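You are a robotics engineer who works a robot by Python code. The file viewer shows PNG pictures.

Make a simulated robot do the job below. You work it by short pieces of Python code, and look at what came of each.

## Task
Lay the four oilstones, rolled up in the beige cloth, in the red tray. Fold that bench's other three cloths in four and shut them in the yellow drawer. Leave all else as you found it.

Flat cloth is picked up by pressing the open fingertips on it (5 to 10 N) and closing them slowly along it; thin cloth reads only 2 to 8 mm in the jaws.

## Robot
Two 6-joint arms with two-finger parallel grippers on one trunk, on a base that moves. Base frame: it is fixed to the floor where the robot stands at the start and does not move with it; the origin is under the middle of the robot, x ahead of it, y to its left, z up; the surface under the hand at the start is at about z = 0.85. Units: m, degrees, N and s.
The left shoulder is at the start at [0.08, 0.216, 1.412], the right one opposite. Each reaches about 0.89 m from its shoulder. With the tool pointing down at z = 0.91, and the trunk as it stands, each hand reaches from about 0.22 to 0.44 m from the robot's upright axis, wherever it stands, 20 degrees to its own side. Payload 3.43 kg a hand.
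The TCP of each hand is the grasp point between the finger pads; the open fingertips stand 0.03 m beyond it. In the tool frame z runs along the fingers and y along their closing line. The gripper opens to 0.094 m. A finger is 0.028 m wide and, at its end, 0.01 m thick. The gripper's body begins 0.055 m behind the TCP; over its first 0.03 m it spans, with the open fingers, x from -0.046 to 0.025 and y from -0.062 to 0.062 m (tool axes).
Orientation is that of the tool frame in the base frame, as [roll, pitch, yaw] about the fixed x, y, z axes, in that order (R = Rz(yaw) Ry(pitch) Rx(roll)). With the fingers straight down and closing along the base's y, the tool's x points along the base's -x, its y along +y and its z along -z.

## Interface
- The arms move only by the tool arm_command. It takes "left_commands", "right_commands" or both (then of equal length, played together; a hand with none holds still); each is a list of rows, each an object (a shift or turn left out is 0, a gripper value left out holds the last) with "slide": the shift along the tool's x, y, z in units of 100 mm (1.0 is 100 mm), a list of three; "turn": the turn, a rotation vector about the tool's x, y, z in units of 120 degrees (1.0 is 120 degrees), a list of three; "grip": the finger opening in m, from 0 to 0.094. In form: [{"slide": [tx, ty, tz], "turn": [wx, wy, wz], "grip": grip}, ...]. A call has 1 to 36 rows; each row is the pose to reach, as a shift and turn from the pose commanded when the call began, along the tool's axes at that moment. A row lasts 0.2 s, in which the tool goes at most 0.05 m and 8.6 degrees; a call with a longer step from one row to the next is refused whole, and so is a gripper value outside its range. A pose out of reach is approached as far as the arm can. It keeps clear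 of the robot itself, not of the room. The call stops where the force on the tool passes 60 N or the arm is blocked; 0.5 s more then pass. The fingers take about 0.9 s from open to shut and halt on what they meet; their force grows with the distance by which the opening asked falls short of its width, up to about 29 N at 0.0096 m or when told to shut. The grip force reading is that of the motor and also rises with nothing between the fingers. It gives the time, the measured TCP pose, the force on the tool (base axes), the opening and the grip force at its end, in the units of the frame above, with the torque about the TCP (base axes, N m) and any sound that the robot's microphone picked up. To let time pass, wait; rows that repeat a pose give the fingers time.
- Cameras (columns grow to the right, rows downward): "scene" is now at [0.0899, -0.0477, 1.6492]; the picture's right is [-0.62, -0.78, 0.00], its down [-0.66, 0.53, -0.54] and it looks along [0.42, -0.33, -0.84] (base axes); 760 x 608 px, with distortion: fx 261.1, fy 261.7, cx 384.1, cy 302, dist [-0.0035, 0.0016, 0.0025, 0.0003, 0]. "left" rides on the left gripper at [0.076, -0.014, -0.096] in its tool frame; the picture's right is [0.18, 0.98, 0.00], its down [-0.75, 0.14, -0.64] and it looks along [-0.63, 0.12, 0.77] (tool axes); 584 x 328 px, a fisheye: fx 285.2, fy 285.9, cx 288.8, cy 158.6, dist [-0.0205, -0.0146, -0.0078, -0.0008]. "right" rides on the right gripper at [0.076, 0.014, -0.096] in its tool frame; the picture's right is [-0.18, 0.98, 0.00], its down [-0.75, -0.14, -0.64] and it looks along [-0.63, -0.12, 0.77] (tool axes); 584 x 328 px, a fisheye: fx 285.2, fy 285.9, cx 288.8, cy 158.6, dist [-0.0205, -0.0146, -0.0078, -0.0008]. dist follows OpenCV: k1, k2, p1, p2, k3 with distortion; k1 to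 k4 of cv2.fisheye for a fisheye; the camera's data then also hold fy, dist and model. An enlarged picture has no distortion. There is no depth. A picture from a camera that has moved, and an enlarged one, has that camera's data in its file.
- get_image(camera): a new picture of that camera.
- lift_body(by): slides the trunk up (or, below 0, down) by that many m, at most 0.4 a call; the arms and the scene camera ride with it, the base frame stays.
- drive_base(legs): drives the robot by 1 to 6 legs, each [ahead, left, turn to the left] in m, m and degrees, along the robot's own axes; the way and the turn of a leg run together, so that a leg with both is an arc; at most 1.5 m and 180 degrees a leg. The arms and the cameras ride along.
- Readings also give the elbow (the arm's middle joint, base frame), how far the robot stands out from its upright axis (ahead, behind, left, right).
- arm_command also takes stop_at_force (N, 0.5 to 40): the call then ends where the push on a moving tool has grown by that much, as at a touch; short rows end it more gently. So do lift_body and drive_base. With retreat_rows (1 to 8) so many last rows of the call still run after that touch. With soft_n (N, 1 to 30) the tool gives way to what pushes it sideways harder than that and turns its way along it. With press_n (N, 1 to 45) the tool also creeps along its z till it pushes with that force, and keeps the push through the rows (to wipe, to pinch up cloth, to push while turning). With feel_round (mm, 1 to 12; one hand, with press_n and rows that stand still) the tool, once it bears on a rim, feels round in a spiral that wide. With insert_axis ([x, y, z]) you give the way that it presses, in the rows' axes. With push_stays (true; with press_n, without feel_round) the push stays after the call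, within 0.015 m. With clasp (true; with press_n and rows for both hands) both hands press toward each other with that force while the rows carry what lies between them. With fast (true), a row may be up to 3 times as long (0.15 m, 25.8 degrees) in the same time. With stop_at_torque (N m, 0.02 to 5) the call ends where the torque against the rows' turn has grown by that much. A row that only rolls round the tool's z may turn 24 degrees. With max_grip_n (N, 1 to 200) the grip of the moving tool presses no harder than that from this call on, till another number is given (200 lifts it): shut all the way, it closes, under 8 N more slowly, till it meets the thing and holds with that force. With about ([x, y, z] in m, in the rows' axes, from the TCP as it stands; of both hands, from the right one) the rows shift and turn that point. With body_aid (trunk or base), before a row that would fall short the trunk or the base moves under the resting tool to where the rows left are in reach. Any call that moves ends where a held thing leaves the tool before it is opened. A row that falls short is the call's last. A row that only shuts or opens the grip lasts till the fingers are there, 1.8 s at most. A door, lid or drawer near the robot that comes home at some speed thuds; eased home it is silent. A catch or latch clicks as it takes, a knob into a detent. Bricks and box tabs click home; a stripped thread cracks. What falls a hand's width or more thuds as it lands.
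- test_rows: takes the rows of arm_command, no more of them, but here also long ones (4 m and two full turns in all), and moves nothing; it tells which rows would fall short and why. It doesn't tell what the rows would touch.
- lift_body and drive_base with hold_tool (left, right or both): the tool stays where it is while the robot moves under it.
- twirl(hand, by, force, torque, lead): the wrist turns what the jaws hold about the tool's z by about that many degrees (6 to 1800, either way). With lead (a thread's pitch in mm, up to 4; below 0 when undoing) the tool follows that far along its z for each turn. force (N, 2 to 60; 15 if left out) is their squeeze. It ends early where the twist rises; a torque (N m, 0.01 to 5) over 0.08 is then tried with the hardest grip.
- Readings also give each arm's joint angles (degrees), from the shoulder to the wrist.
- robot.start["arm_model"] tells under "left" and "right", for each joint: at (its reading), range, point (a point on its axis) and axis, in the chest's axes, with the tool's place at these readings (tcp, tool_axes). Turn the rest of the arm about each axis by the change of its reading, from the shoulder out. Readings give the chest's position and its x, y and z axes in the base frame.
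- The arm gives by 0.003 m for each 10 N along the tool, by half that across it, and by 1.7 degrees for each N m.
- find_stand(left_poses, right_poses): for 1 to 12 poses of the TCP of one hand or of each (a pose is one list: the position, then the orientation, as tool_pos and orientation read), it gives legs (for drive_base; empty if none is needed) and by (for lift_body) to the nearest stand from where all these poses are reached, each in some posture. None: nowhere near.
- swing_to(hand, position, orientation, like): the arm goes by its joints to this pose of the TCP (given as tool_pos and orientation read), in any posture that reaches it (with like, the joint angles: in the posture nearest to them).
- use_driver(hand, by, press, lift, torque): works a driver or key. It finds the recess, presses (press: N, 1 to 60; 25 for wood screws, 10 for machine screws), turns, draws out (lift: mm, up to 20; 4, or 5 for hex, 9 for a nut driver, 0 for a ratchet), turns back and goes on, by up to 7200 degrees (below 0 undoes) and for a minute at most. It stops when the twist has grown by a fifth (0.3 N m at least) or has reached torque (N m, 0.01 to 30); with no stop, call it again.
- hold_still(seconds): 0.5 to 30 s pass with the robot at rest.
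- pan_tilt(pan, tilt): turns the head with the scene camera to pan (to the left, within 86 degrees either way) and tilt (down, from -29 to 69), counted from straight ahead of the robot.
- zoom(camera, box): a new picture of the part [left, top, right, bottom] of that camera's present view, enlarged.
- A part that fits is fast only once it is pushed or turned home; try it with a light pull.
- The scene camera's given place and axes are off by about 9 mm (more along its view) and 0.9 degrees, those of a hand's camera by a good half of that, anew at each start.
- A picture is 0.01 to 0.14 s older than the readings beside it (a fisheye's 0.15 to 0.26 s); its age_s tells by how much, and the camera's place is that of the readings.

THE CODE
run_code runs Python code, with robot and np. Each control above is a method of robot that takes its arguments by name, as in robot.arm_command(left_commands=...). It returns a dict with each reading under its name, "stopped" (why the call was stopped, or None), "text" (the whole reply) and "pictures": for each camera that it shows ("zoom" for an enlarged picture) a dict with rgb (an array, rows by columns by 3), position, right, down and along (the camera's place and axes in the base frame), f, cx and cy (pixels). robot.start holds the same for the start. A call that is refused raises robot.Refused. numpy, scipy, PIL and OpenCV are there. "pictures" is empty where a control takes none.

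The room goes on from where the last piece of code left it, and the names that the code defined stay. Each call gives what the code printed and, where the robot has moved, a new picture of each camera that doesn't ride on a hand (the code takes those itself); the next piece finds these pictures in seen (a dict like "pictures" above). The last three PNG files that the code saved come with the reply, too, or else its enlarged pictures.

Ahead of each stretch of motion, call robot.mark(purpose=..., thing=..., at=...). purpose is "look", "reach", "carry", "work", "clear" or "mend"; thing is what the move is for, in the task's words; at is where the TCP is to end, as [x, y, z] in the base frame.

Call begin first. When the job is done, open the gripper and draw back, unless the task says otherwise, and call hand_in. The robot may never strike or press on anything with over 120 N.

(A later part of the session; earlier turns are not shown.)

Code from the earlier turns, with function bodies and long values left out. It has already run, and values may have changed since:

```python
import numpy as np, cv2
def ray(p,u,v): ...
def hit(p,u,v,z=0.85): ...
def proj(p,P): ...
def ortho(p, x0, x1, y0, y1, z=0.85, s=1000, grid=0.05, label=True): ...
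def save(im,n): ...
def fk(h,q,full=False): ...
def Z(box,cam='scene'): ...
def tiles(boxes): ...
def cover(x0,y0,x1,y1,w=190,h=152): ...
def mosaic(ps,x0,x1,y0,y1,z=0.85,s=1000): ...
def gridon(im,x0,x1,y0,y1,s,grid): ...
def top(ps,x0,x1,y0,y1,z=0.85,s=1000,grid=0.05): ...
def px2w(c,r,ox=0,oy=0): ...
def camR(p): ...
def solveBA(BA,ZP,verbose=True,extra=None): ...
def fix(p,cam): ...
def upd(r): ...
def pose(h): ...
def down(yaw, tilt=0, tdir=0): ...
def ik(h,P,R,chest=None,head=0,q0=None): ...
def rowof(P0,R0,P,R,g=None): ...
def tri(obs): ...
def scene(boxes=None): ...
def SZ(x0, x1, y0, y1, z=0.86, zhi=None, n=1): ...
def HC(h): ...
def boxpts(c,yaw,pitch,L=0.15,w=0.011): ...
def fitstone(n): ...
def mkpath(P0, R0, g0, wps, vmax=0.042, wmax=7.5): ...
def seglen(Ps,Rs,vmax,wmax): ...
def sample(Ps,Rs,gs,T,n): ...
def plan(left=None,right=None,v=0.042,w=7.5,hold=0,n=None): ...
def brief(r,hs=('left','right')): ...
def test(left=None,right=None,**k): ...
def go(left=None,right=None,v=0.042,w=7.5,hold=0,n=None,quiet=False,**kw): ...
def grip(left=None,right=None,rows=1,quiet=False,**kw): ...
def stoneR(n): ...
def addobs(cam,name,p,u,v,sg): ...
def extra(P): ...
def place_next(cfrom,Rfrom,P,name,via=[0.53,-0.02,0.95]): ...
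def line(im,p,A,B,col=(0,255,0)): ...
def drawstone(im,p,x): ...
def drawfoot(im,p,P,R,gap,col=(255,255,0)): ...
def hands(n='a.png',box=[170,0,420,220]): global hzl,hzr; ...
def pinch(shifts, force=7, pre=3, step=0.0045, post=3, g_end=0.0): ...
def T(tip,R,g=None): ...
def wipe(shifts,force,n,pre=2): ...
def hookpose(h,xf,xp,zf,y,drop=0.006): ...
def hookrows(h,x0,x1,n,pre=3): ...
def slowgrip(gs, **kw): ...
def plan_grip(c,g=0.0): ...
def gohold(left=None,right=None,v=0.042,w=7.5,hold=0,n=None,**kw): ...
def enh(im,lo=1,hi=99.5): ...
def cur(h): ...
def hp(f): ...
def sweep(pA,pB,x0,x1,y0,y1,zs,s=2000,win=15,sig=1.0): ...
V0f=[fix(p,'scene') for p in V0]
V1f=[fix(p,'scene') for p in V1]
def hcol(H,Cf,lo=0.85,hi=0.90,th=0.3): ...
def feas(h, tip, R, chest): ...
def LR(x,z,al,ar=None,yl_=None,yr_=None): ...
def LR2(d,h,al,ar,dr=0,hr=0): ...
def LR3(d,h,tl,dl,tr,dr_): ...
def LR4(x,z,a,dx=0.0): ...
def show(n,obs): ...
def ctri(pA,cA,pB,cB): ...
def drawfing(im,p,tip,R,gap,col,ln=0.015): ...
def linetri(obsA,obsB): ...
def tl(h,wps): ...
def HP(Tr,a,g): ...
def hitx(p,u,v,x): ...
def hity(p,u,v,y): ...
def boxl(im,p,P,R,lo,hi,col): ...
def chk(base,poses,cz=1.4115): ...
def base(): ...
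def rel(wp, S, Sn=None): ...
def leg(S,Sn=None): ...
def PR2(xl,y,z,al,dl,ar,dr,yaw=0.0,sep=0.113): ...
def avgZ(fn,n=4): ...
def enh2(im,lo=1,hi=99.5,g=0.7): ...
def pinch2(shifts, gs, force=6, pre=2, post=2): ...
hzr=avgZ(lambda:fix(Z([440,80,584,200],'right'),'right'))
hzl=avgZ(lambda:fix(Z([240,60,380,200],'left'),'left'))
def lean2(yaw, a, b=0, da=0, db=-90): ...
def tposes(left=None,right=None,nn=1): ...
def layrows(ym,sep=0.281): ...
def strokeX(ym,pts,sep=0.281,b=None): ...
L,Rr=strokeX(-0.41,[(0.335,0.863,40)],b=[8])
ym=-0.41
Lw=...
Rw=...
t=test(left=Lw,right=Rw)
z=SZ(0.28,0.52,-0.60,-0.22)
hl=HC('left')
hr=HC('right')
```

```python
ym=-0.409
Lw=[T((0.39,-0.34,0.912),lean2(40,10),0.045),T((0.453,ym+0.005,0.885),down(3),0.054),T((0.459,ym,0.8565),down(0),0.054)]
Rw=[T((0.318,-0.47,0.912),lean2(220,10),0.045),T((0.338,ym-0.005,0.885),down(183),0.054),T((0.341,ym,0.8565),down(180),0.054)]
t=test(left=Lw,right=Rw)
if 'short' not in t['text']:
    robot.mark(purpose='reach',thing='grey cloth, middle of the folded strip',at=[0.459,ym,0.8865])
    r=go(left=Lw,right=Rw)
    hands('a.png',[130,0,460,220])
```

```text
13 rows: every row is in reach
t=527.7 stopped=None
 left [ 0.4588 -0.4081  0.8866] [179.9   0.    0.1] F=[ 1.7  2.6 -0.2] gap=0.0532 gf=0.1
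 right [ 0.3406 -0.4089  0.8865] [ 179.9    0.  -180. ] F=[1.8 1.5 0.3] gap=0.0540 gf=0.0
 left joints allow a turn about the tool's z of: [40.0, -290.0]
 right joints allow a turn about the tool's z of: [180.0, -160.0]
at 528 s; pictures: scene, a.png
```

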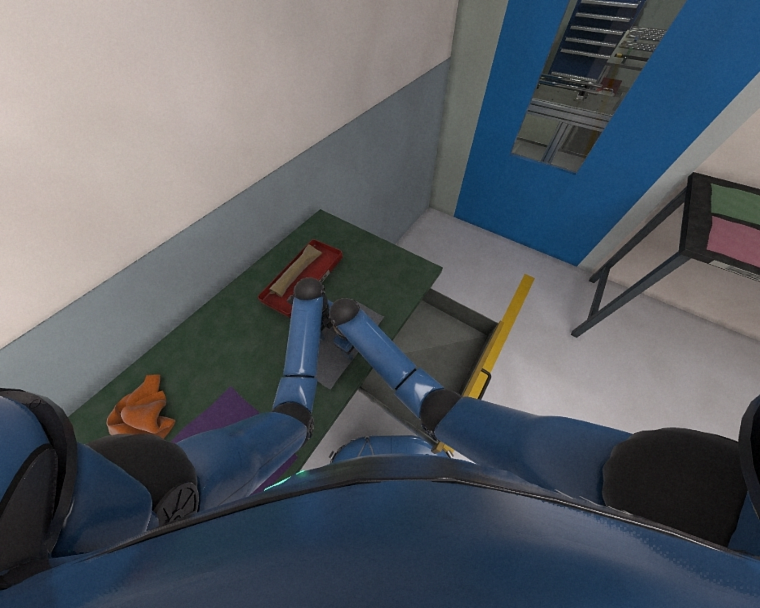

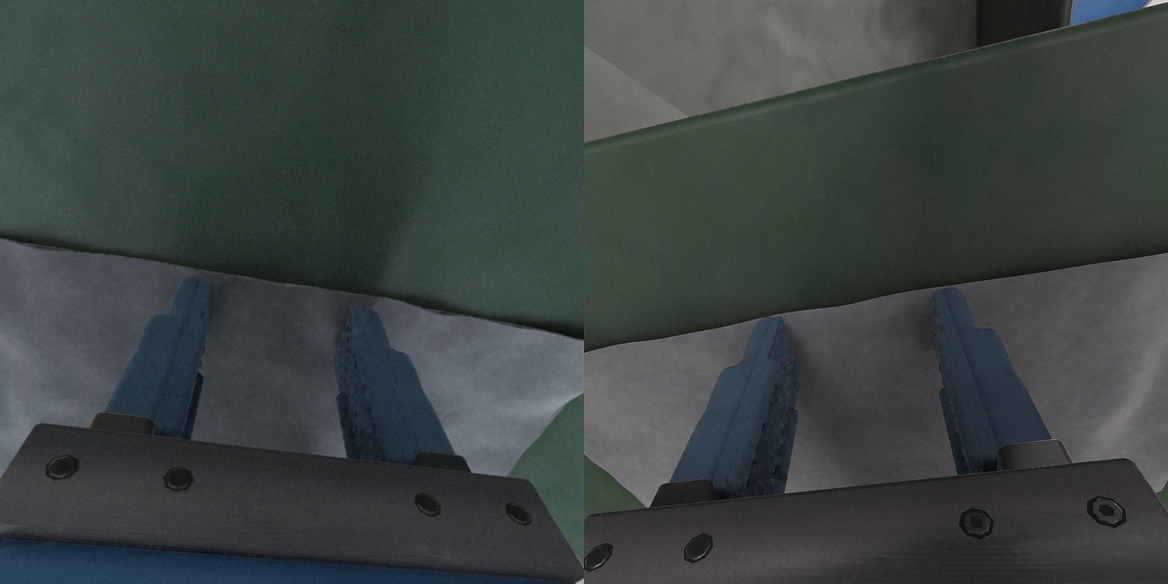

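```python
robot.mark(purpose='work',thing='grey cloth, pinch both layers',at=[0.459,ym,0.8825])
r=pinch({'left':(0.002,0,0),'right':(-0.002,0,0)},force=7,pre=3,step=0.006,post=0,g_end=0.018)
hands('a.png',[220,40,370,160])
save(np.hstack([enh(hzl['rgb']),enh(hzr['rgb'])]),'a.png')
```

```text
t=542.0 stopped=None
 left [ 0.4599 -0.4092  0.8823] [-179.8    0.    -0.1] F=[-0.6  2.   7.7] gap=0.0182 gf=1.0
 right [ 0.3394 -0.4087  0.8819] [179.8   0.5 180. ] F=[2.6 1.6 6.8] gap=0.0167 gf=1.9
 left joints allow a turn about the tool's z of: [40.0, -290.0]
 right joints allow a turn about the tool's z of: [180.0, -160.0]
at 542 s; pictures: scene, a.png
```

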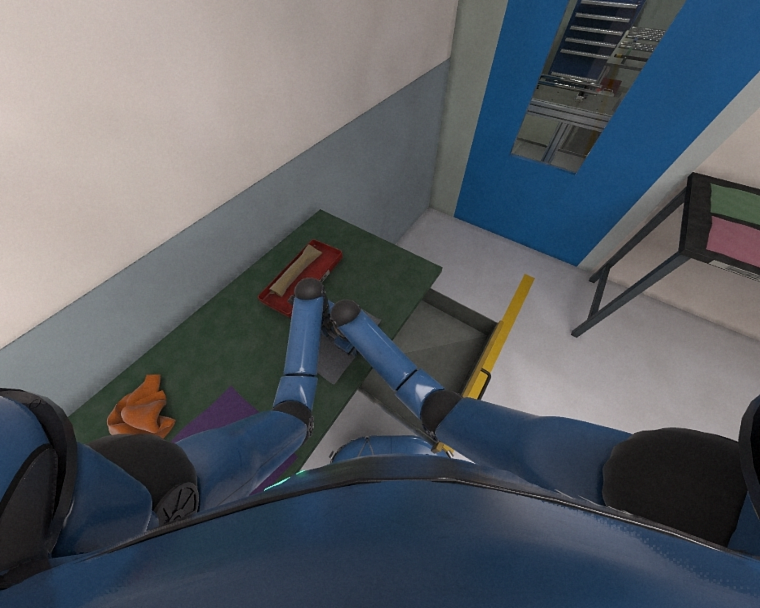

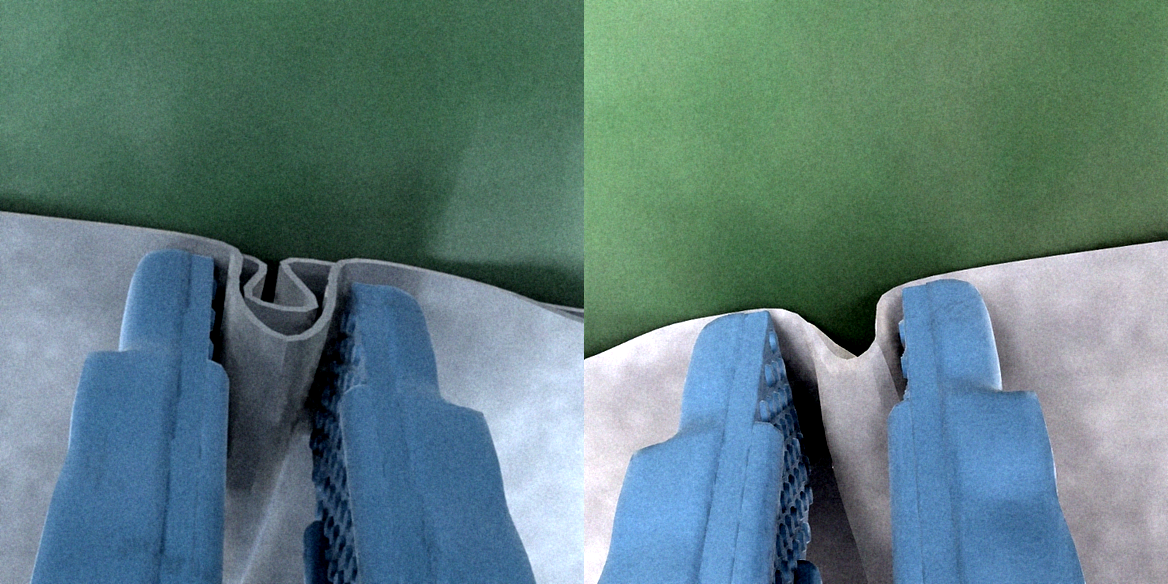

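```python
r=pinch({'left':(0.001,0,0),'right':(-0.001,0,0)},force=6,pre=0,step=0.009,post=1)
hands('a.png',[220,40,370,160])
save(np.hstack([enh(hzl['rgb']),enh(hzr['rgb'])]),'a.png')
```

```text
t=543.6 stopped=None
 left [ 0.4602 -0.4088  0.8823] [179.9  -0.2   0.3] F=[-0.5  1.2  5.8] gap=0.0110 gf=27.1
 right [ 0.3389 -0.4084  0.8829] [ 180.     0.6 -180. ] F=[2.  0.3 5.7] gap=0.0091 gf=29.0
 left joints allow a turn about the tool's z of: [40.0, -290.0]
 right joints allow a turn about the tool's z of: [180.0, -160.0]
at 544 s; pictures: scene, a.png
```

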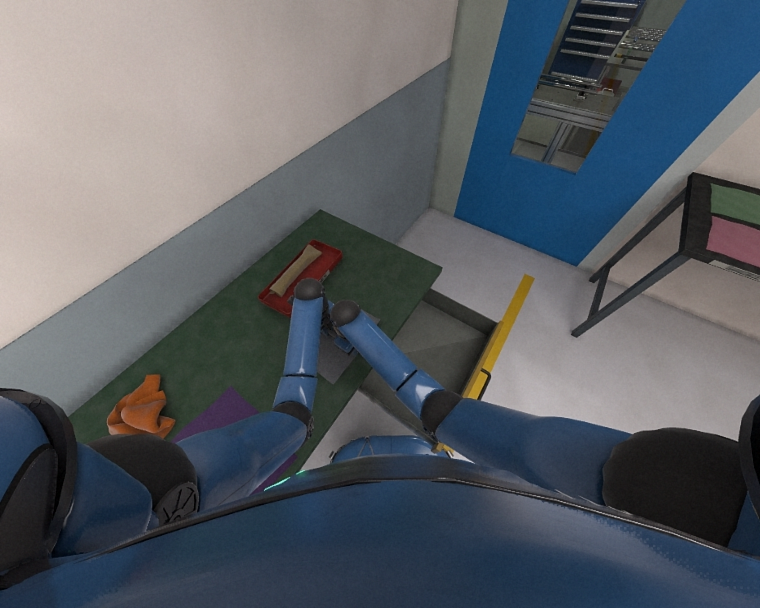

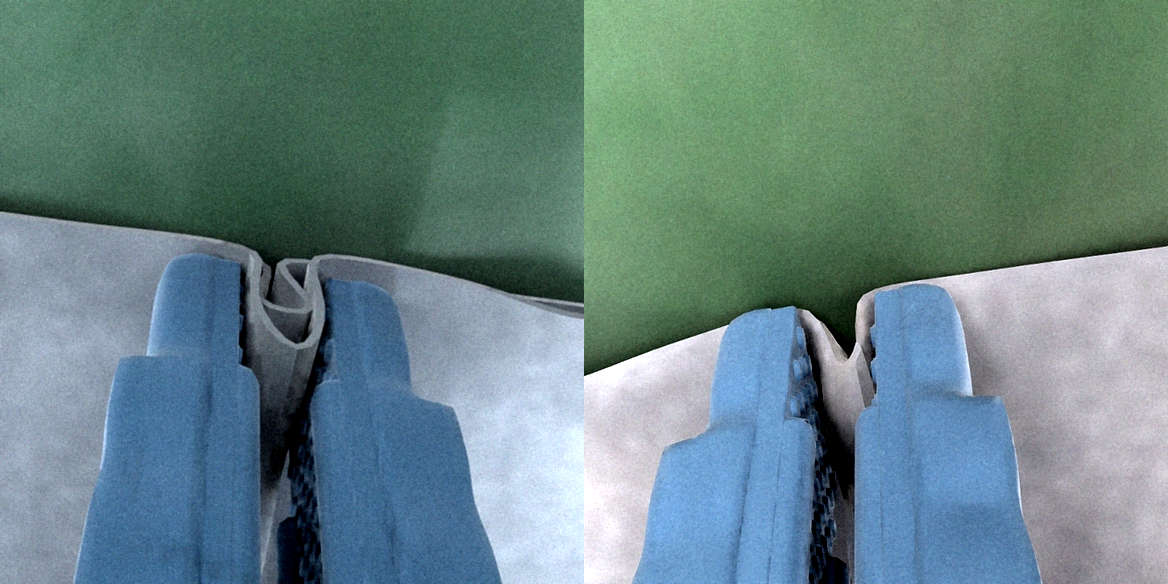

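```python
sep=0.119
def zipw(ws): return [w[0] for w in ws],[w[1] for w in ws]
up1=[PR2(0.460,-0.409,0.89,3,-90,3,-70,sep=0.120)]
up2=[PR2(0.452,-0.422,0.95,14,-88,15,-50,sep=sep),PR2(0.43,-0.455,1.0,22,-86,25,-42,sep=sep)]
car=[PR2(0.33,-0.53,1.005,24,-88,25,-52,sep=sep),PR2(0.225,-0.62,1.0,25,-90,26,-68,sep=sep),PR2(0.165,-0.705,0.94,26,-90,26,-84,sep=sep),PR2(0.154,-0.752,0.858,26,-90,26,-90,sep=sep)]
stk=[PR2(0.154,-0.728,0.836,25,-90,25,-90,sep=sep),PR2(0.154,-0.695,0.815,24,-90,24,-90,sep=sep),PR2(0.154,-0.645,0.768,22,-90,22,-90,sep=sep),PR2(0.154,-0.603,0.730,21,-90,21,-90,sep=sep)]
t=tposes(*zipw(up1+up2+car+stk))
robot.mark(purpose='work',thing='grey cloth, second fold',at=[0.46,-0.409,0.92])
L,Rr=zipw(up1); r=gohold(left=L,right=Rr,v=0.02)
hands('a.png',[150,0,440,220]); save(np.hstack([enh(hzl['rgb']),enh(hzr['rgb'])]),'a.png')
```

```text
every row is in reach
t=544.9 stopped=None
 left [ 0.4615 -0.4076  0.9185] [177.3   0.6  -0.1] F=[-1.7  2.2 -1.6] gap=0.0110 gf=26.5
 right [ 0.3389 -0.4083  0.9187] [-177.7    0.5 -179.8] F=[3.4 1.5 0.6] gap=0.0080 gf=26.7
 left joints allow a turn about the tool's z of: [40.0, -290.0]
 right joints allow a turn about the tool's z of: [180.0, -160.0]
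at 545 s; pictures: scene, a.png
```

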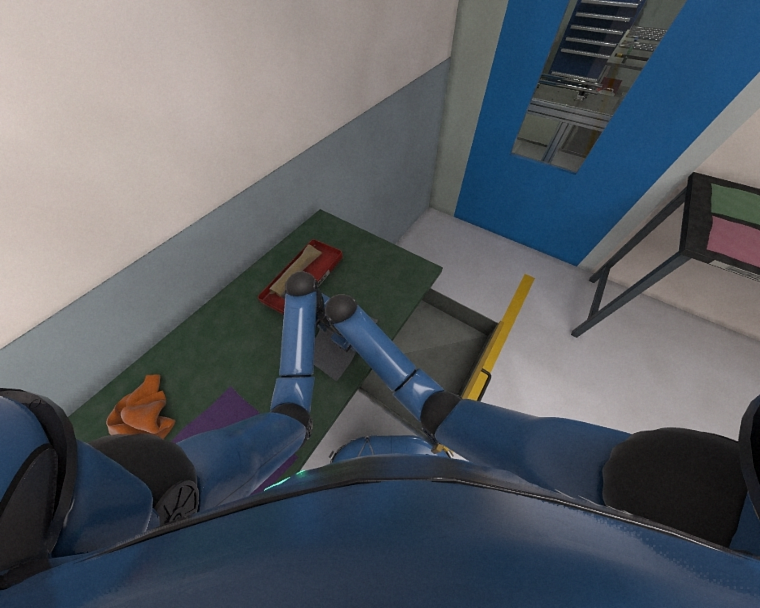

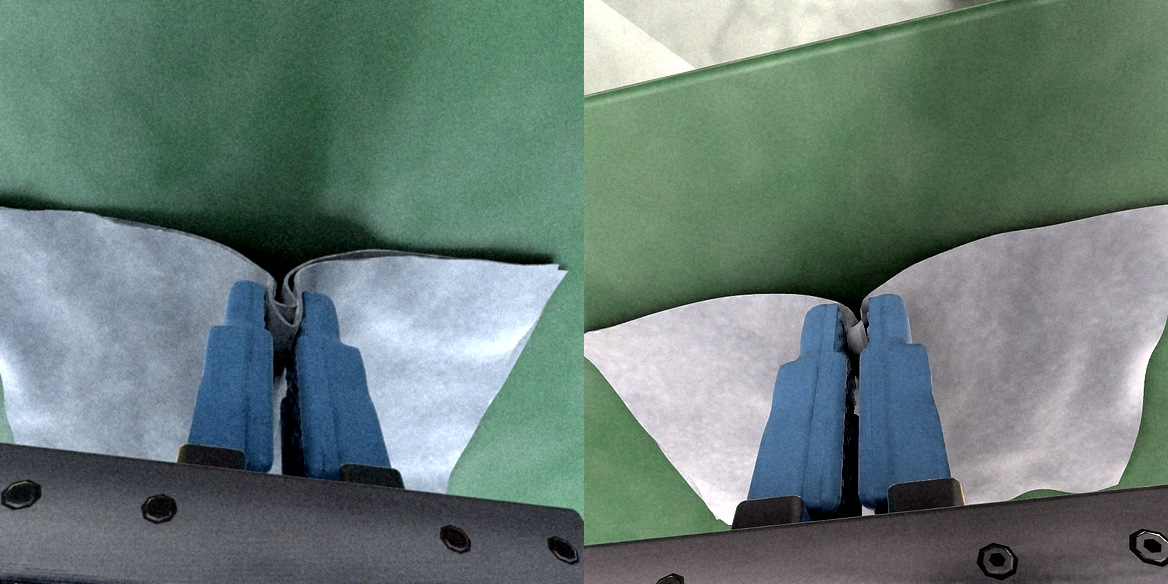

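```python
sep=0.117
up2=[PR2(0.452,-0.422,0.95,14,-88,15,-50,sep=sep),PR2(0.43,-0.455,1.0,22,-86,25,-42,sep=sep)]
L,Rr=zipw(up2); t=test(left=L,right=Rr,v=0.028)
r=gohold(left=L,right=Rr,v=0.028)
hands('a.png',[150,0,440,220]); save(np.hstack([enh(hzl['rgb']),enh(hzr['rgb'])]),'a.png')
```

```text
6 rows: every row is in reach
t=546.6 stopped=None
 left [ 0.4284 -0.4431  1.028 ] [158.   -1.7   0.3] F=[-0.3  2.2 -1.1] gap=0.0110 gf=26.7
 right [ 0.303  -0.446   1.0274] [-162.3   18.2 -177.2] F=[ 1.7 -0.4  1.4] gap=0.0080 gf=25.5
 left joints allow a turn about the tool's z of: [50.0, -290.0]
 right joints allow a turn about the tool's z of: [190.0, -150.0]
at 548 s; pictures: scene, a.png
```

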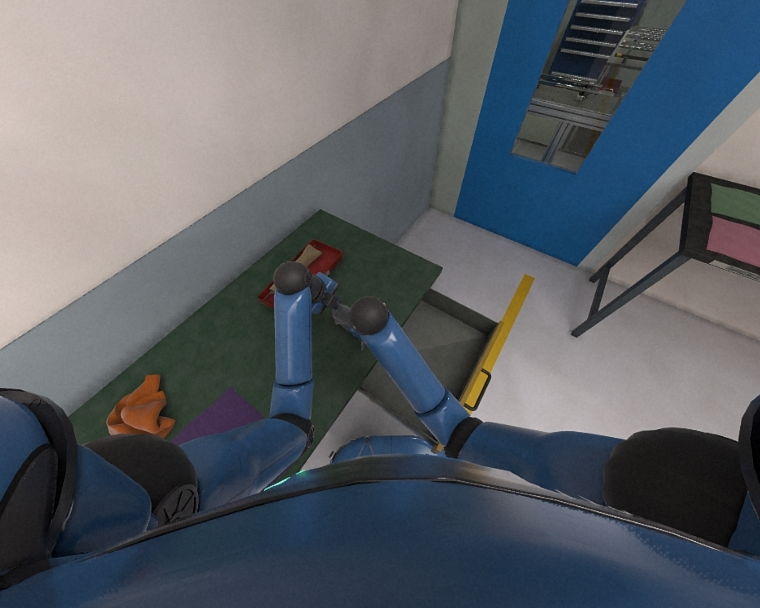

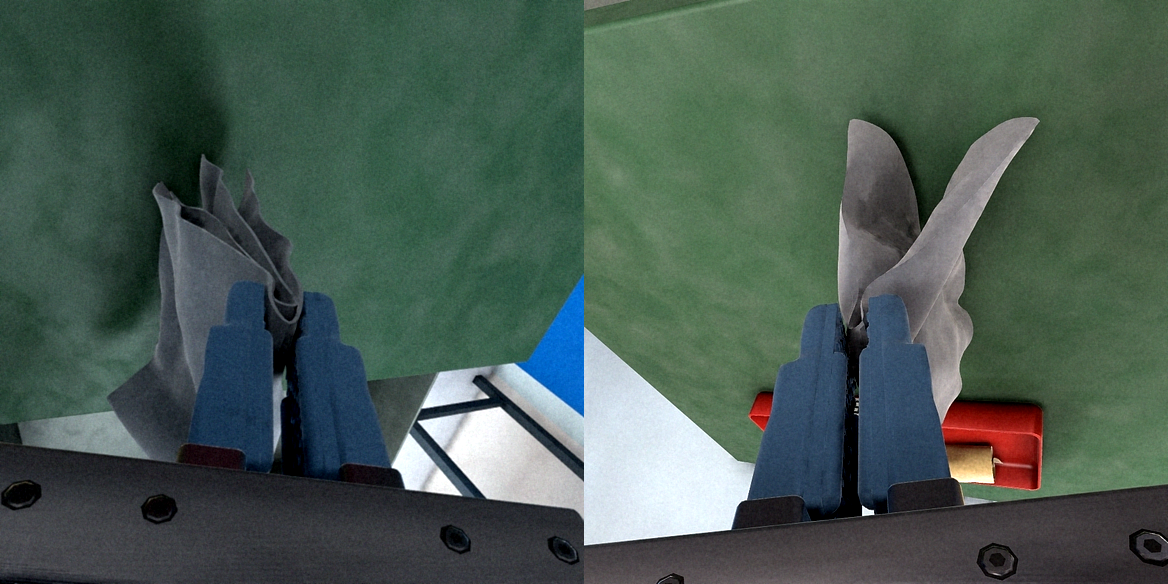

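```python
show('+y half fold corner',[(hzl,108,398),(hzr,1039-584,119)])
for n,(u,v) in (('-y half',(852-584,120)),('+y half',(1039-584,119))):
    print(n,hit(hzr,u,v,0.875),hit(hzr,u,v,0.885))
for u,v in ((153,190),(203,155),(249,168)): print(hit(hzl,u,v,0.872))
z=SZ(0.26,0.48,-0.56,-0.36,zhi=1.02); save(z['rgb'],'b.png')
```

```text
+y half fold corner [ 0.3106 -0.4069  0.8854] [5.2, 8.2]
-y half [ 0.3082 -0.4869  0.875 ] [ 0.303  -0.4831  0.885 ]
+y half [ 0.3161 -0.4037  0.875 ] [ 0.3106 -0.4038  0.885 ]
[ 0.4328 -0.4385  0.872 ]
[ 0.4514 -0.463   0.872 ]
[ 0.4477 -0.4885  0.872 ]
at 548 s; pictures: b.png
```

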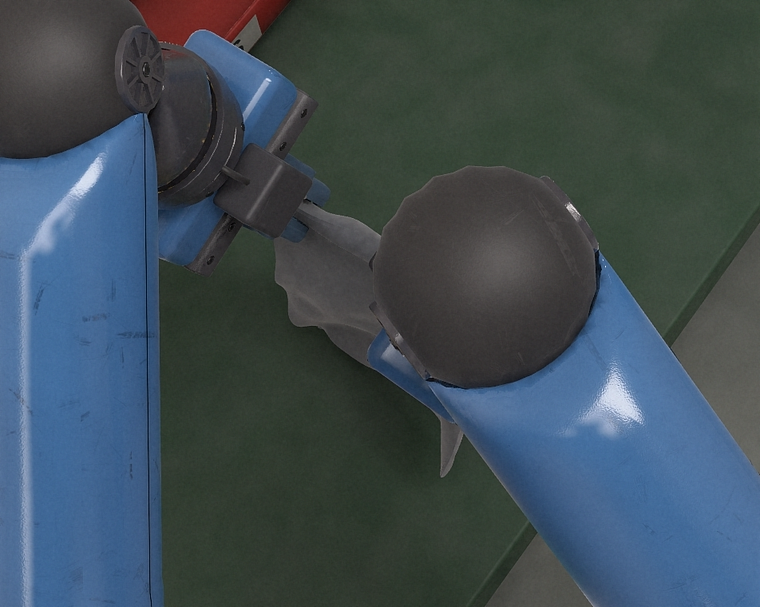

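```python
car=[PR2(0.33,-0.53,1.003,26,-88,27,-55,sep=sep),PR2(0.225,-0.615,1.0,30,-90,30,-72,sep=sep),PR2(0.165,-0.69,0.94,36,-90,36,-86,sep=sep),PR2(0.154,-0.722,0.856,42,-90,42,-90,sep=sep)]
L,Rr=zipw(car); t=test(left=L,right=Rr,v=0.035)
if 'short' not in t['text']:
    robot.mark(purpose='carry',thing='grey cloth to the yellow drawer',at=[0.154,-0.702,0.878])
    r=gohold(left=L,right=Rr,v=0.035)
    hands('a.png',[110,0,470,240]); save(np.hstack([enh(hzl['rgb']),enh(hzr['rgb'])]),'a.png')
    z=SZ(-0.03,0.26,-0.80,-0.5,z=0.71,zhi=0.9); save(enh(z['rgb']),'b.png')
```

```text
15 rows: every row is in reach
t=551.4 stopped=None
 left [ 0.1535 -0.7019  0.8767] [138.   -0.4   0.2] F=[-0.8  2.8 -0.1] gap=0.0110 gf=26.9
 right [ 0.0363 -0.7011  0.88  ] [-137.3   -0.1  179.9] F=[-0.9 -1.8  2. ] gap=0.0076 gf=25.1
 left joints allow a turn about the tool's z of: [90.0, -250.0]
 right joints allow a turn about the tool's z of: [150.0, -120.0]
at 552 s; pictures: scene, a.png, b.png
```

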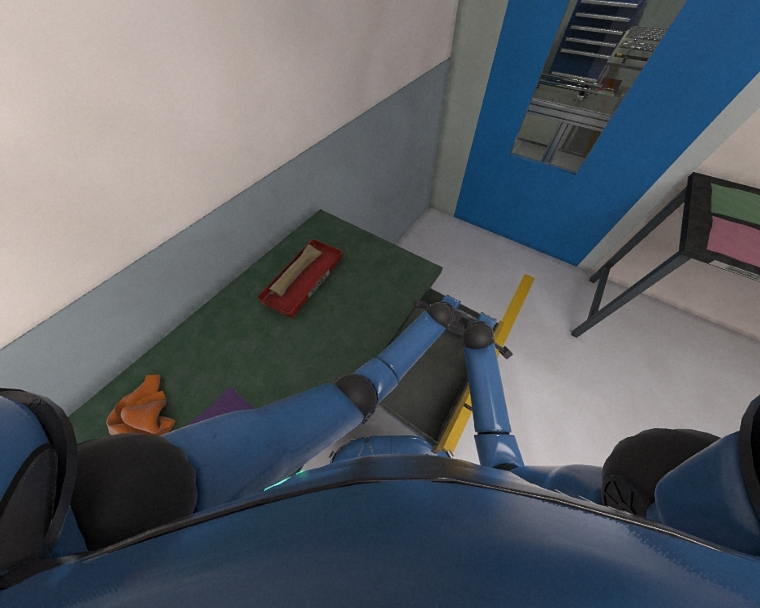

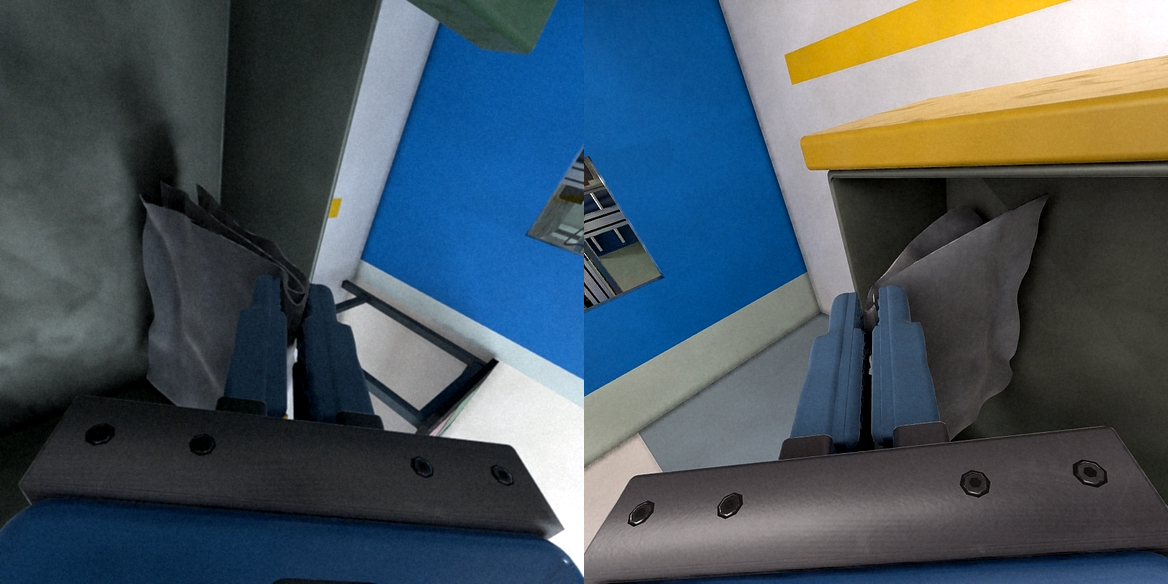

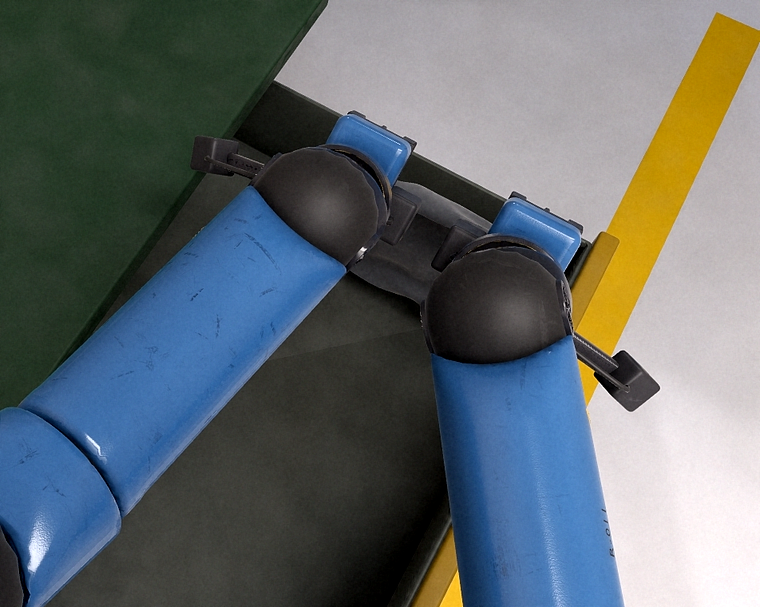

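```python
show('+y fold corner',[(hzl,148,377),(hzr,1048-584,194)])
for n,(u,v) in (('-y half',(965-584,208)),('+y half',(1048-584,194))):
    print(n,hit(hzr,u,v,0.73),hit(hzr,u,v,0.74))
for u,v in ((141,196),(161,183),(197,184)): print(hit(hzl,u,v,0.73))
for h in ('left','right'):
    P,R=pose(h); print(h,'cam',P+R.apply([0.076,-0.014 if h=='left' else 0.014,-0.096]))
PL,RL=pose('left'); PR,RR=pose('right')
for uv in ((193,140),(192,168),(232,176),(238,140)): print('Lcam corner',hit(z,*uv,0.97))
for uv in ((630,352),(660,388),(632,411),(595,375)): print('Rcam corner',hit(z,*uv,0.96))
```

```text
+y fold corner [ 0.0219 -0.7008  0.7311] [2.9, 4.5]
-y half [ 0.0318 -0.7513  0.73  ] [ 0.0284 -0.7453  0.74  ]
+y half [ 0.022  -0.6988  0.73  ] [ 0.019  -0.6953  0.74  ]
[ 0.164  -0.7112  0.73  ]
[ 0.1711 -0.724   0.73  ]
[ 0.1706 -0.7484  0.73  ]
left cam [ 0.2288 -0.627   0.9392]
right cam [-0.0395 -0.6256  0.9412]
Lcam corner [ 0.2493 -0.6027  0.97  ]
Lcam corner [ 0.2387 -0.5838  0.97  ]
Lcam corner [ 0.2142 -0.593   0.97  ]
Lcam corner [ 0.2247 -0.6191  0.97  ]
Rcam corner [-0.0423 -0.6241  0.96  ]
Rcam corner [-0.0649 -0.6121  0.96  ]
Rcam corner [-0.0564 -0.5894  0.96  ]
Rcam corner [-0.0305 -0.5987  0.96  ]
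at 552 s; pictures: none, as the robot has not moved
```

```python
stk=[PR2(0.154,-0.738,0.840,42,-90,42,-90,sep=sep),PR2(0.154,-0.70,0.822,40,-90,40,-90,sep=sep),PR2(0.154,-0.665,0.797,35,-90,35,-90,sep=sep),PR2(0.154,-0.622,0.756,28,-90,28,-90,sep=sep),PR2(0.154,-0.593,0.729,23,-90,23,-90,sep=sep)]
L,Rr=zipw(stk); t=test(left=L,right=Rr,v=0.02,w=5)
if 'short' not in t['text']:
    robot.mark(purpose='carry',thing='grey cloth, lay in the yellow drawer',at=[0.154,-0.581,0.757])
    r=gohold(left=L,right=Rr,v=0.02,w=5)
    hands('a.png',[110,0,470,240]); save(np.hstack([enh2(hzl['rgb']),enh2(hzr['rgb'])]),'a.png')
    z=SZ(-0.03,0.26,-0.80,-0.5,z=0.71,zhi=0.8); save(enh2(z['rgb']),'b.png')
```

```text
12 rows: every row is in reach
t=554.9 stopped=None
 left [ 0.1548 -0.581   0.7564] [157.    0.   -0.2] F=[0.8 0.3 0.1] gap=0.0110 gf=27.2
 right [ 0.0375 -0.5801  0.757 ] [-157.2    0.1  179.8] F=[ 2.4 -1.4  0. ] gap=0.0076 gf=25.5
 left joints allow a turn about the tool's z of: [90.0, -250.0]
 right joints allow a turn about the tool's z of: [210.0, -120.0]
at 555 s; pictures: scene, a.png, b.png
```

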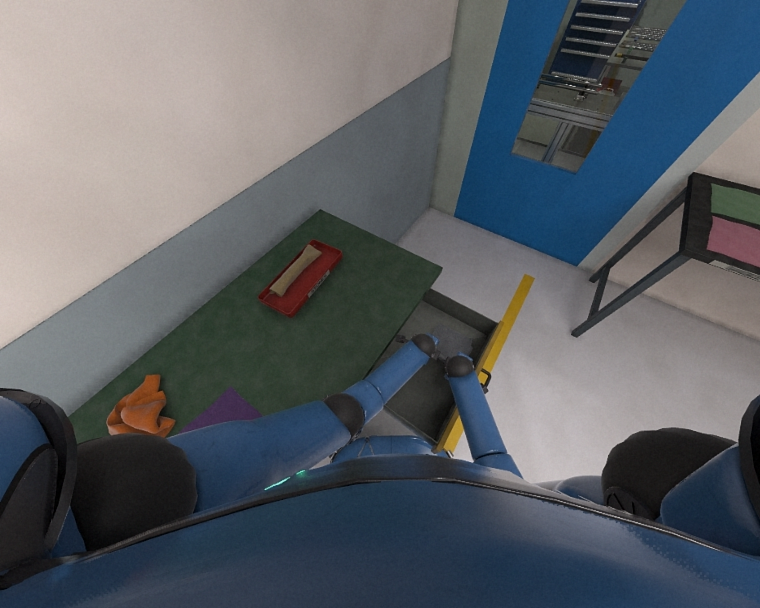

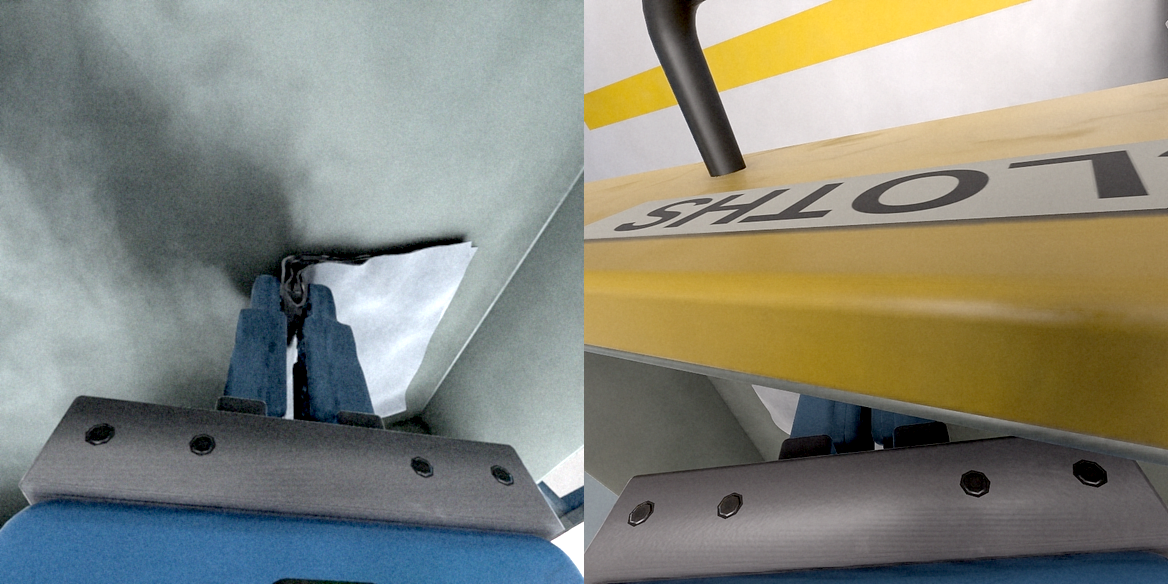

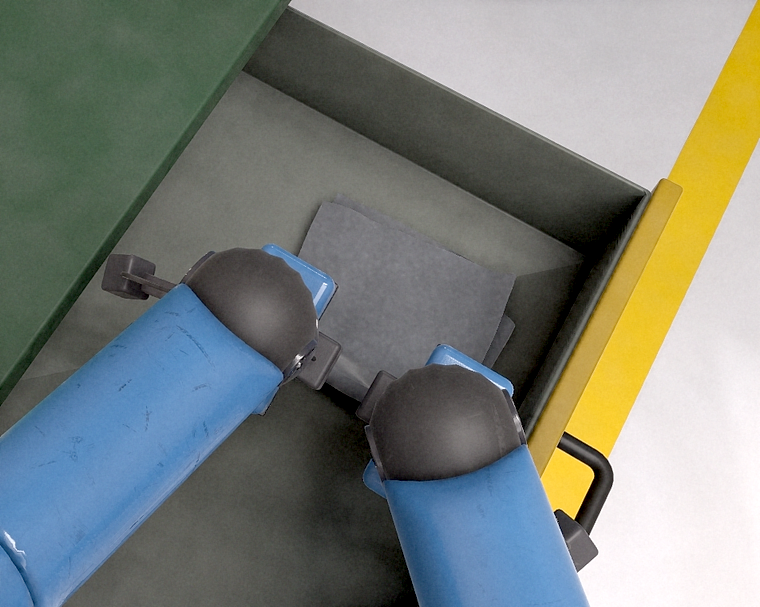

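```python
zz=avgZ(lambda: SZ(0.0,0.07,-0.73,-0.64,z=0.712),6); save(enh2(zz['rgb']),'a.png')
zw=avgZ(lambda: SZ(0.0,0.19,-0.74,-0.58,z=0.712),6); zw['rgb']=enh2(zw['rgb']); save(top(zw,-0.02,0.20,-0.76,-0.54,z=0.713,s=4000),'b.png')
zl=avgZ(lambda: fix(Z([270,50,440,190],'left'),'left'),6); save(enh2(zl['rgb']),'c.png')
```

```text
at 555 s; pictures: a.png, b.png, c.png
```

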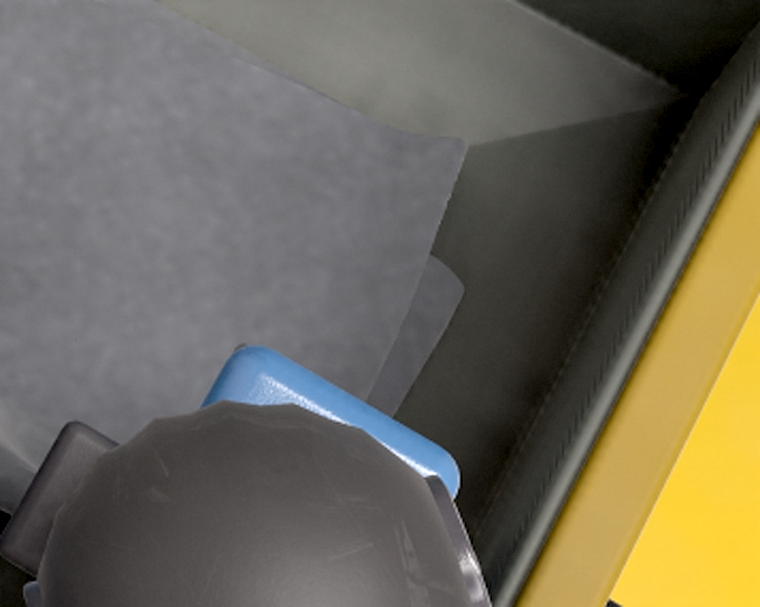

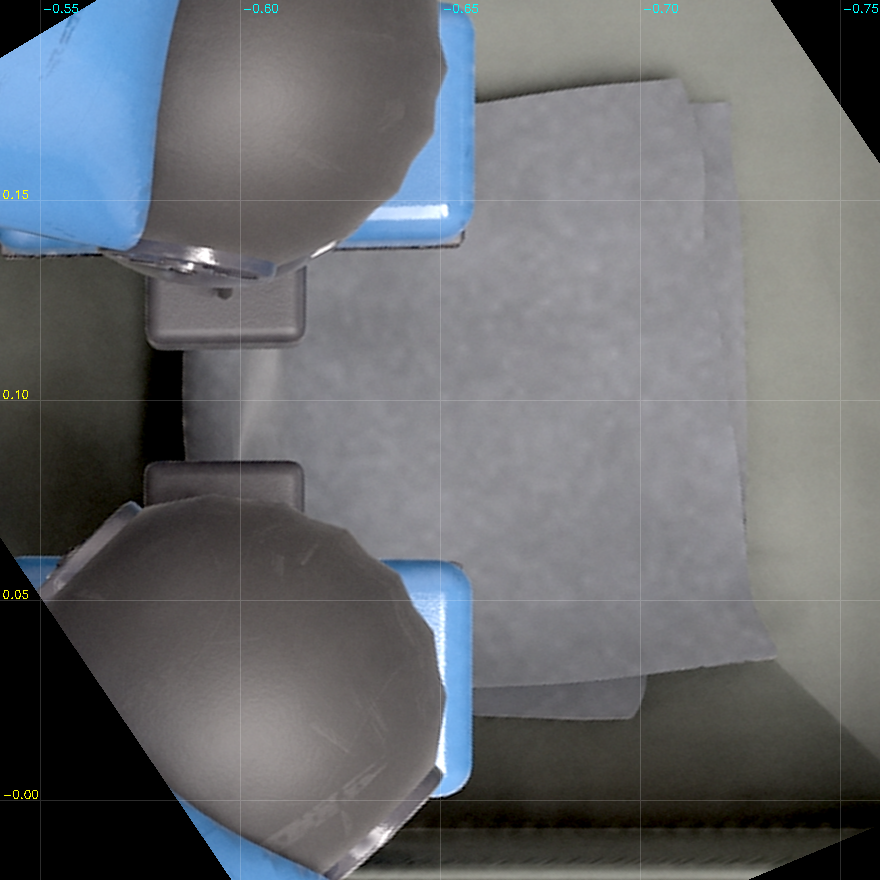

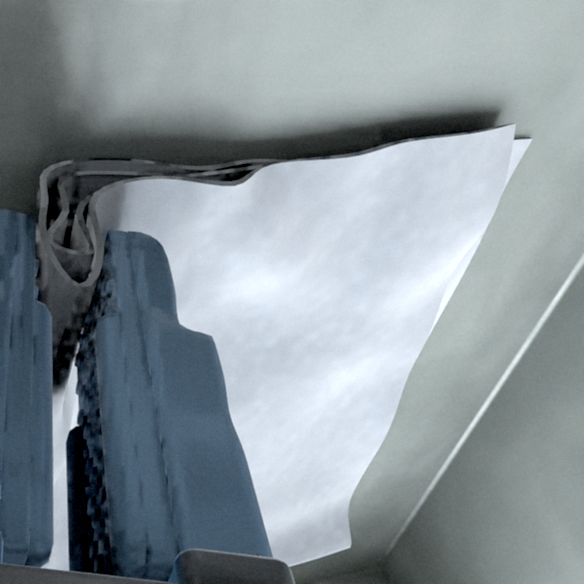

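```python
fin=[PR2(0.153,-0.580,0.722,25,-90,25,-90,sep=sep),PR2(0.153,-0.570,0.719,27,-90,27,-90,sep=sep)]
L,Rr=zipw(fin); t=test(left=L,right=Rr,v=0.012,w=3)
if 'short' not in t['text']:
    r=gohold(left=L,right=Rr,v=0.012,w=3)
    zw=avgZ(lambda: SZ(0.0,0.19,-0.74,-0.56,z=0.712),3); zw['rgb']=enh2(zw['rgb']); save(top(zw,-0.02,0.20,-0.76,-0.54,z=0.713,s=3500),'b.png')
```

```text
4 rows: every row is in reach
t=556.1 stopped=None
 left [ 0.1538 -0.5564  0.7456] [152.8  -0.1  -0.2] F=[0.  1.8 1.4] gap=0.0110 gf=27.3
 right [ 0.0352 -0.557   0.7462] [-153.2    0.  -179.7] F=[ 2.7 -0.2  0.8] gap=0.0076 gf=25.1
 left joints allow a turn about the tool's z of: [90.0, -250.0]
 right joints allow a turn about the tool's z of: [200.0, -130.0]
at 556 s; pictures: scene, b.png
```

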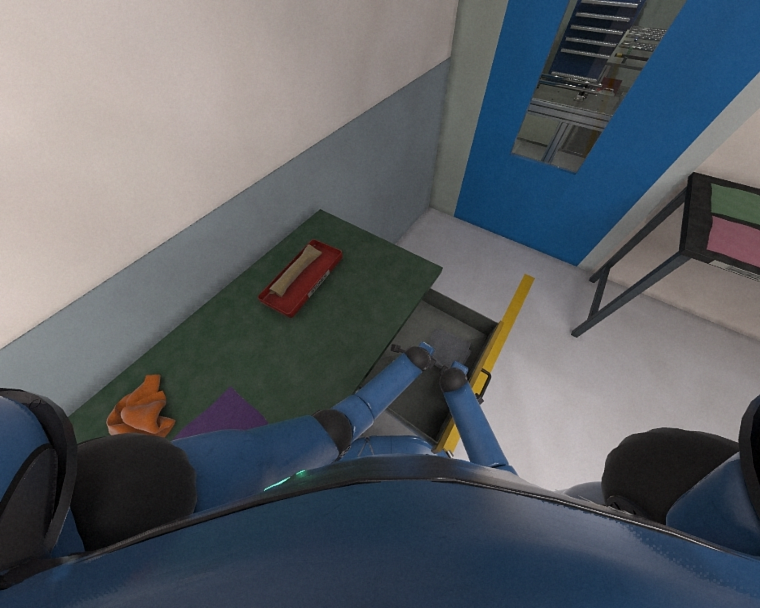

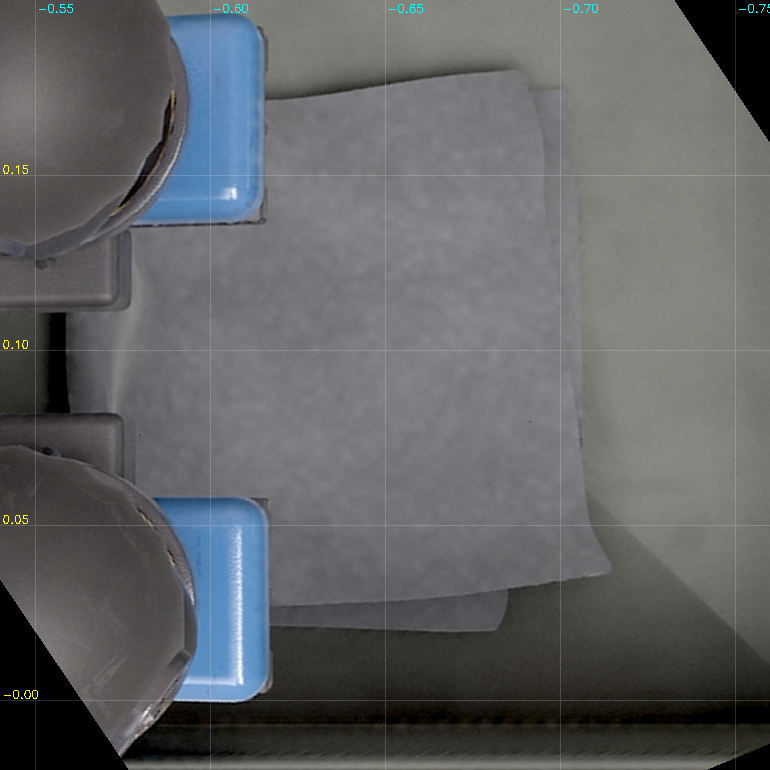

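```python
robot.mark(purpose='clear',thing='grey cloth',at=[0.153,-0.50,0.89])
def withg(ws,g): return [((a[0],a[1],g),(b_[0],b_[1],g)) for a,b_ in ws]
L,Rr=zipw(withg([PR2(0.153,-0.567,0.722,27,-90,27,-90,sep=sep)],0.024))
r=go(left=L,right=Rr,n=2,hold=1)
out=withg([PR2(0.153,-0.545,0.730,26,-90,26,-90,sep=sep),PR2(0.153,-0.522,0.762,22,-90,22,-90,sep=sep),PR2(0.156,-0.50,0.83,18,-90,16,-80,sep=sep)],0.028)
L,Rr=zipw(out); t=test(left=L,right=Rr,v=0.025)
if 'short' not in t['text']:
    r=go(left=L,right=Rr,v=0.025)
    hands('a.png',[170,0,560,260]); save(np.hstack([enh2(hzl['rgb']),enh2(fix(Z([20,0,410,260],'right'),'right')['rgb'])]),'a.png')
    zw=avgZ(lambda: SZ(0.0,0.19,-0.74,-0.53,z=0.712),3); zw['rgb']=enh2(zw['rgb']); save(top(zw,-0.02,0.20,-0.74,-0.52,z=0.713,s=3500),'b.png')
```

```text
t=556.8 stopped=None
 left [ 0.1542 -0.5536  0.7491] [152.9  -0.1  -0.2] F=[0.4 1.5 0.6] gap=0.0239 gf=0.0
 right [ 0.0353 -0.5538  0.7497] [-153.2    0.  -179.7] F=[ 2.9 -0.4  0. ] gap=0.0236 gf=0.1
 left joints allow a turn about the tool's z of: [90.0, -250.0]
 right joints allow a turn about the tool's z of: [200.0, -130.0]
7 rows: every row is in reach
t=558.7 stopped=None
 left [ 0.156  -0.4901  0.8582] [162.1   0.    0.1] F=[ 2.7  3.3 -1.3] gap=0.0281 gf=0.0
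 right [ 0.0377 -0.4916  0.8588] [-164.1    2.8 -179.8] F=[ 0.7 -0.6  0.1] gap=0.0277 gf=0.1
 left joints allow a turn about the tool's z of: [90.0, -250.0]
 right joints allow a turn about the tool's z of: [210.0, -130.0]
at 559 s; pictures: scene, a.png, b.png
```

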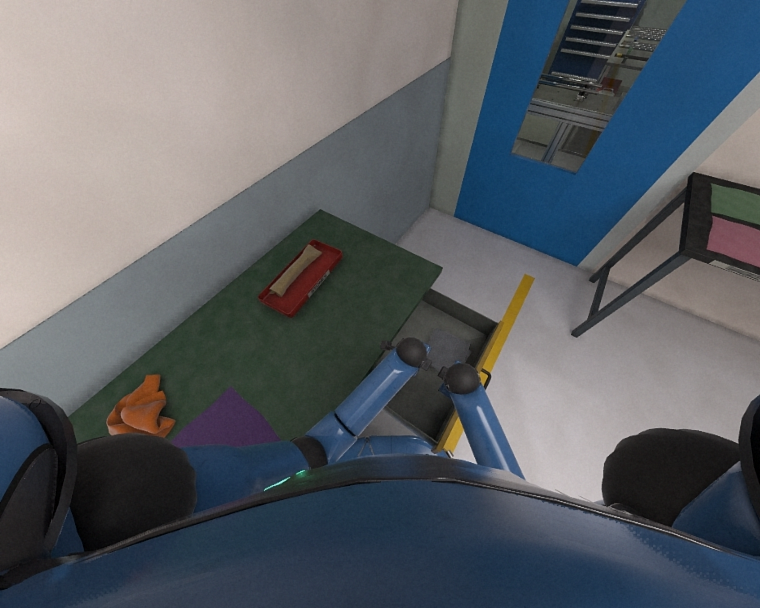

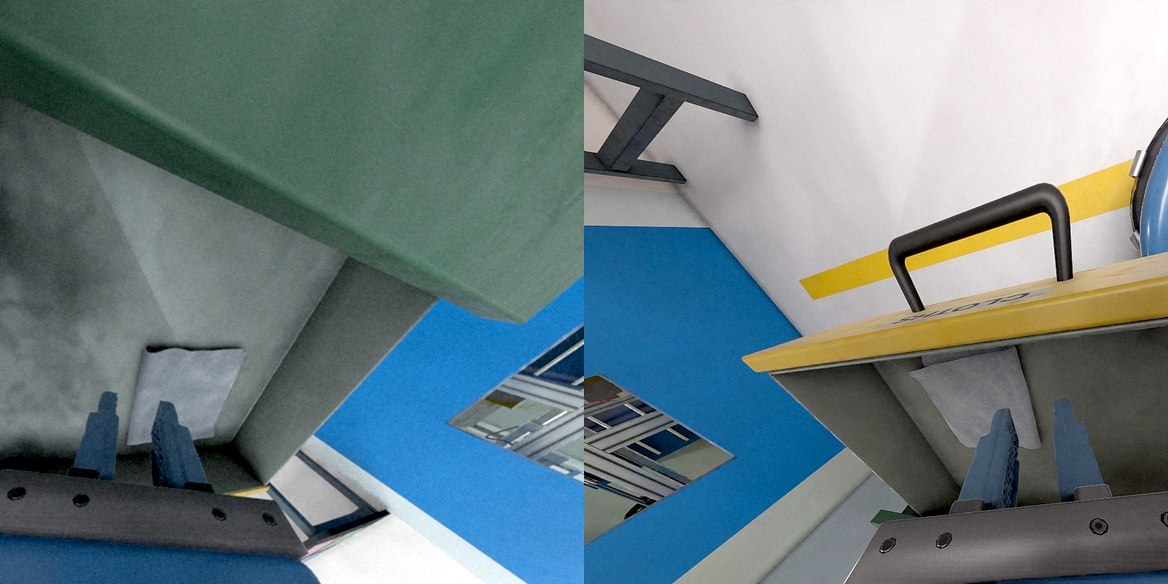

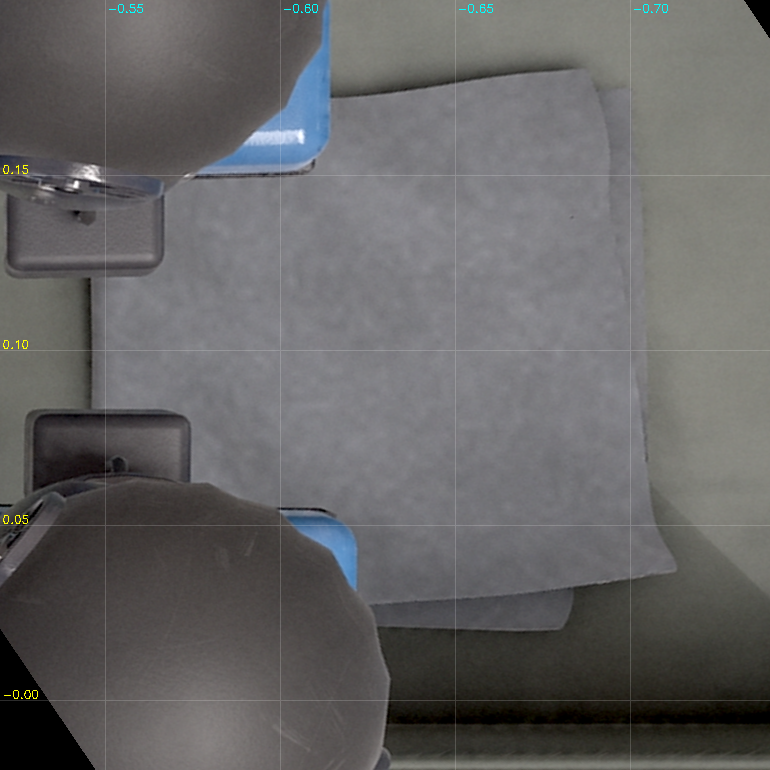

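```python
for n in ['zo','V0f','V1f']:
    v=globals().get(n); print(n,type(v), (len(v) if isinstance(v,list) else ''))
    vv=v if isinstance(v,list) else [v]
    for q in vv[:3]: print('  ',np.round(q['position'],3),q['rgb'].shape,round(q['f'],1))
a=top(V0f,0.26,0.92,-0.15,0.42,s=1200); b_=top(V1f,0.26,0.92,-0.15,0.42,s=1200); save(np.hstack([a,b_]),'a.png')
```

```text
zo <class 'dict'> 
   [0.087 0.08  1.684] (607, 760, 3) 1593.0
V0f <class 'list'> 9
   [0.11  0.006 1.649] (607, 760, 3) 1033.4
   [0.11  0.006 1.649] (607, 760, 3) 1038.6
   [0.11  0.006 1.649] (607, 760, 3) 1040.8
V1f <class 'list'> 7
   [ 0.11  -0.114  1.649] (608, 760, 3) 261.1
   [ 0.11  -0.114  1.649] (607, 760, 3) 1040.8
   [ 0.11  -0.114  1.649] (607, 760, 3) 1041.2
at 559 s; pictures: a.png
```

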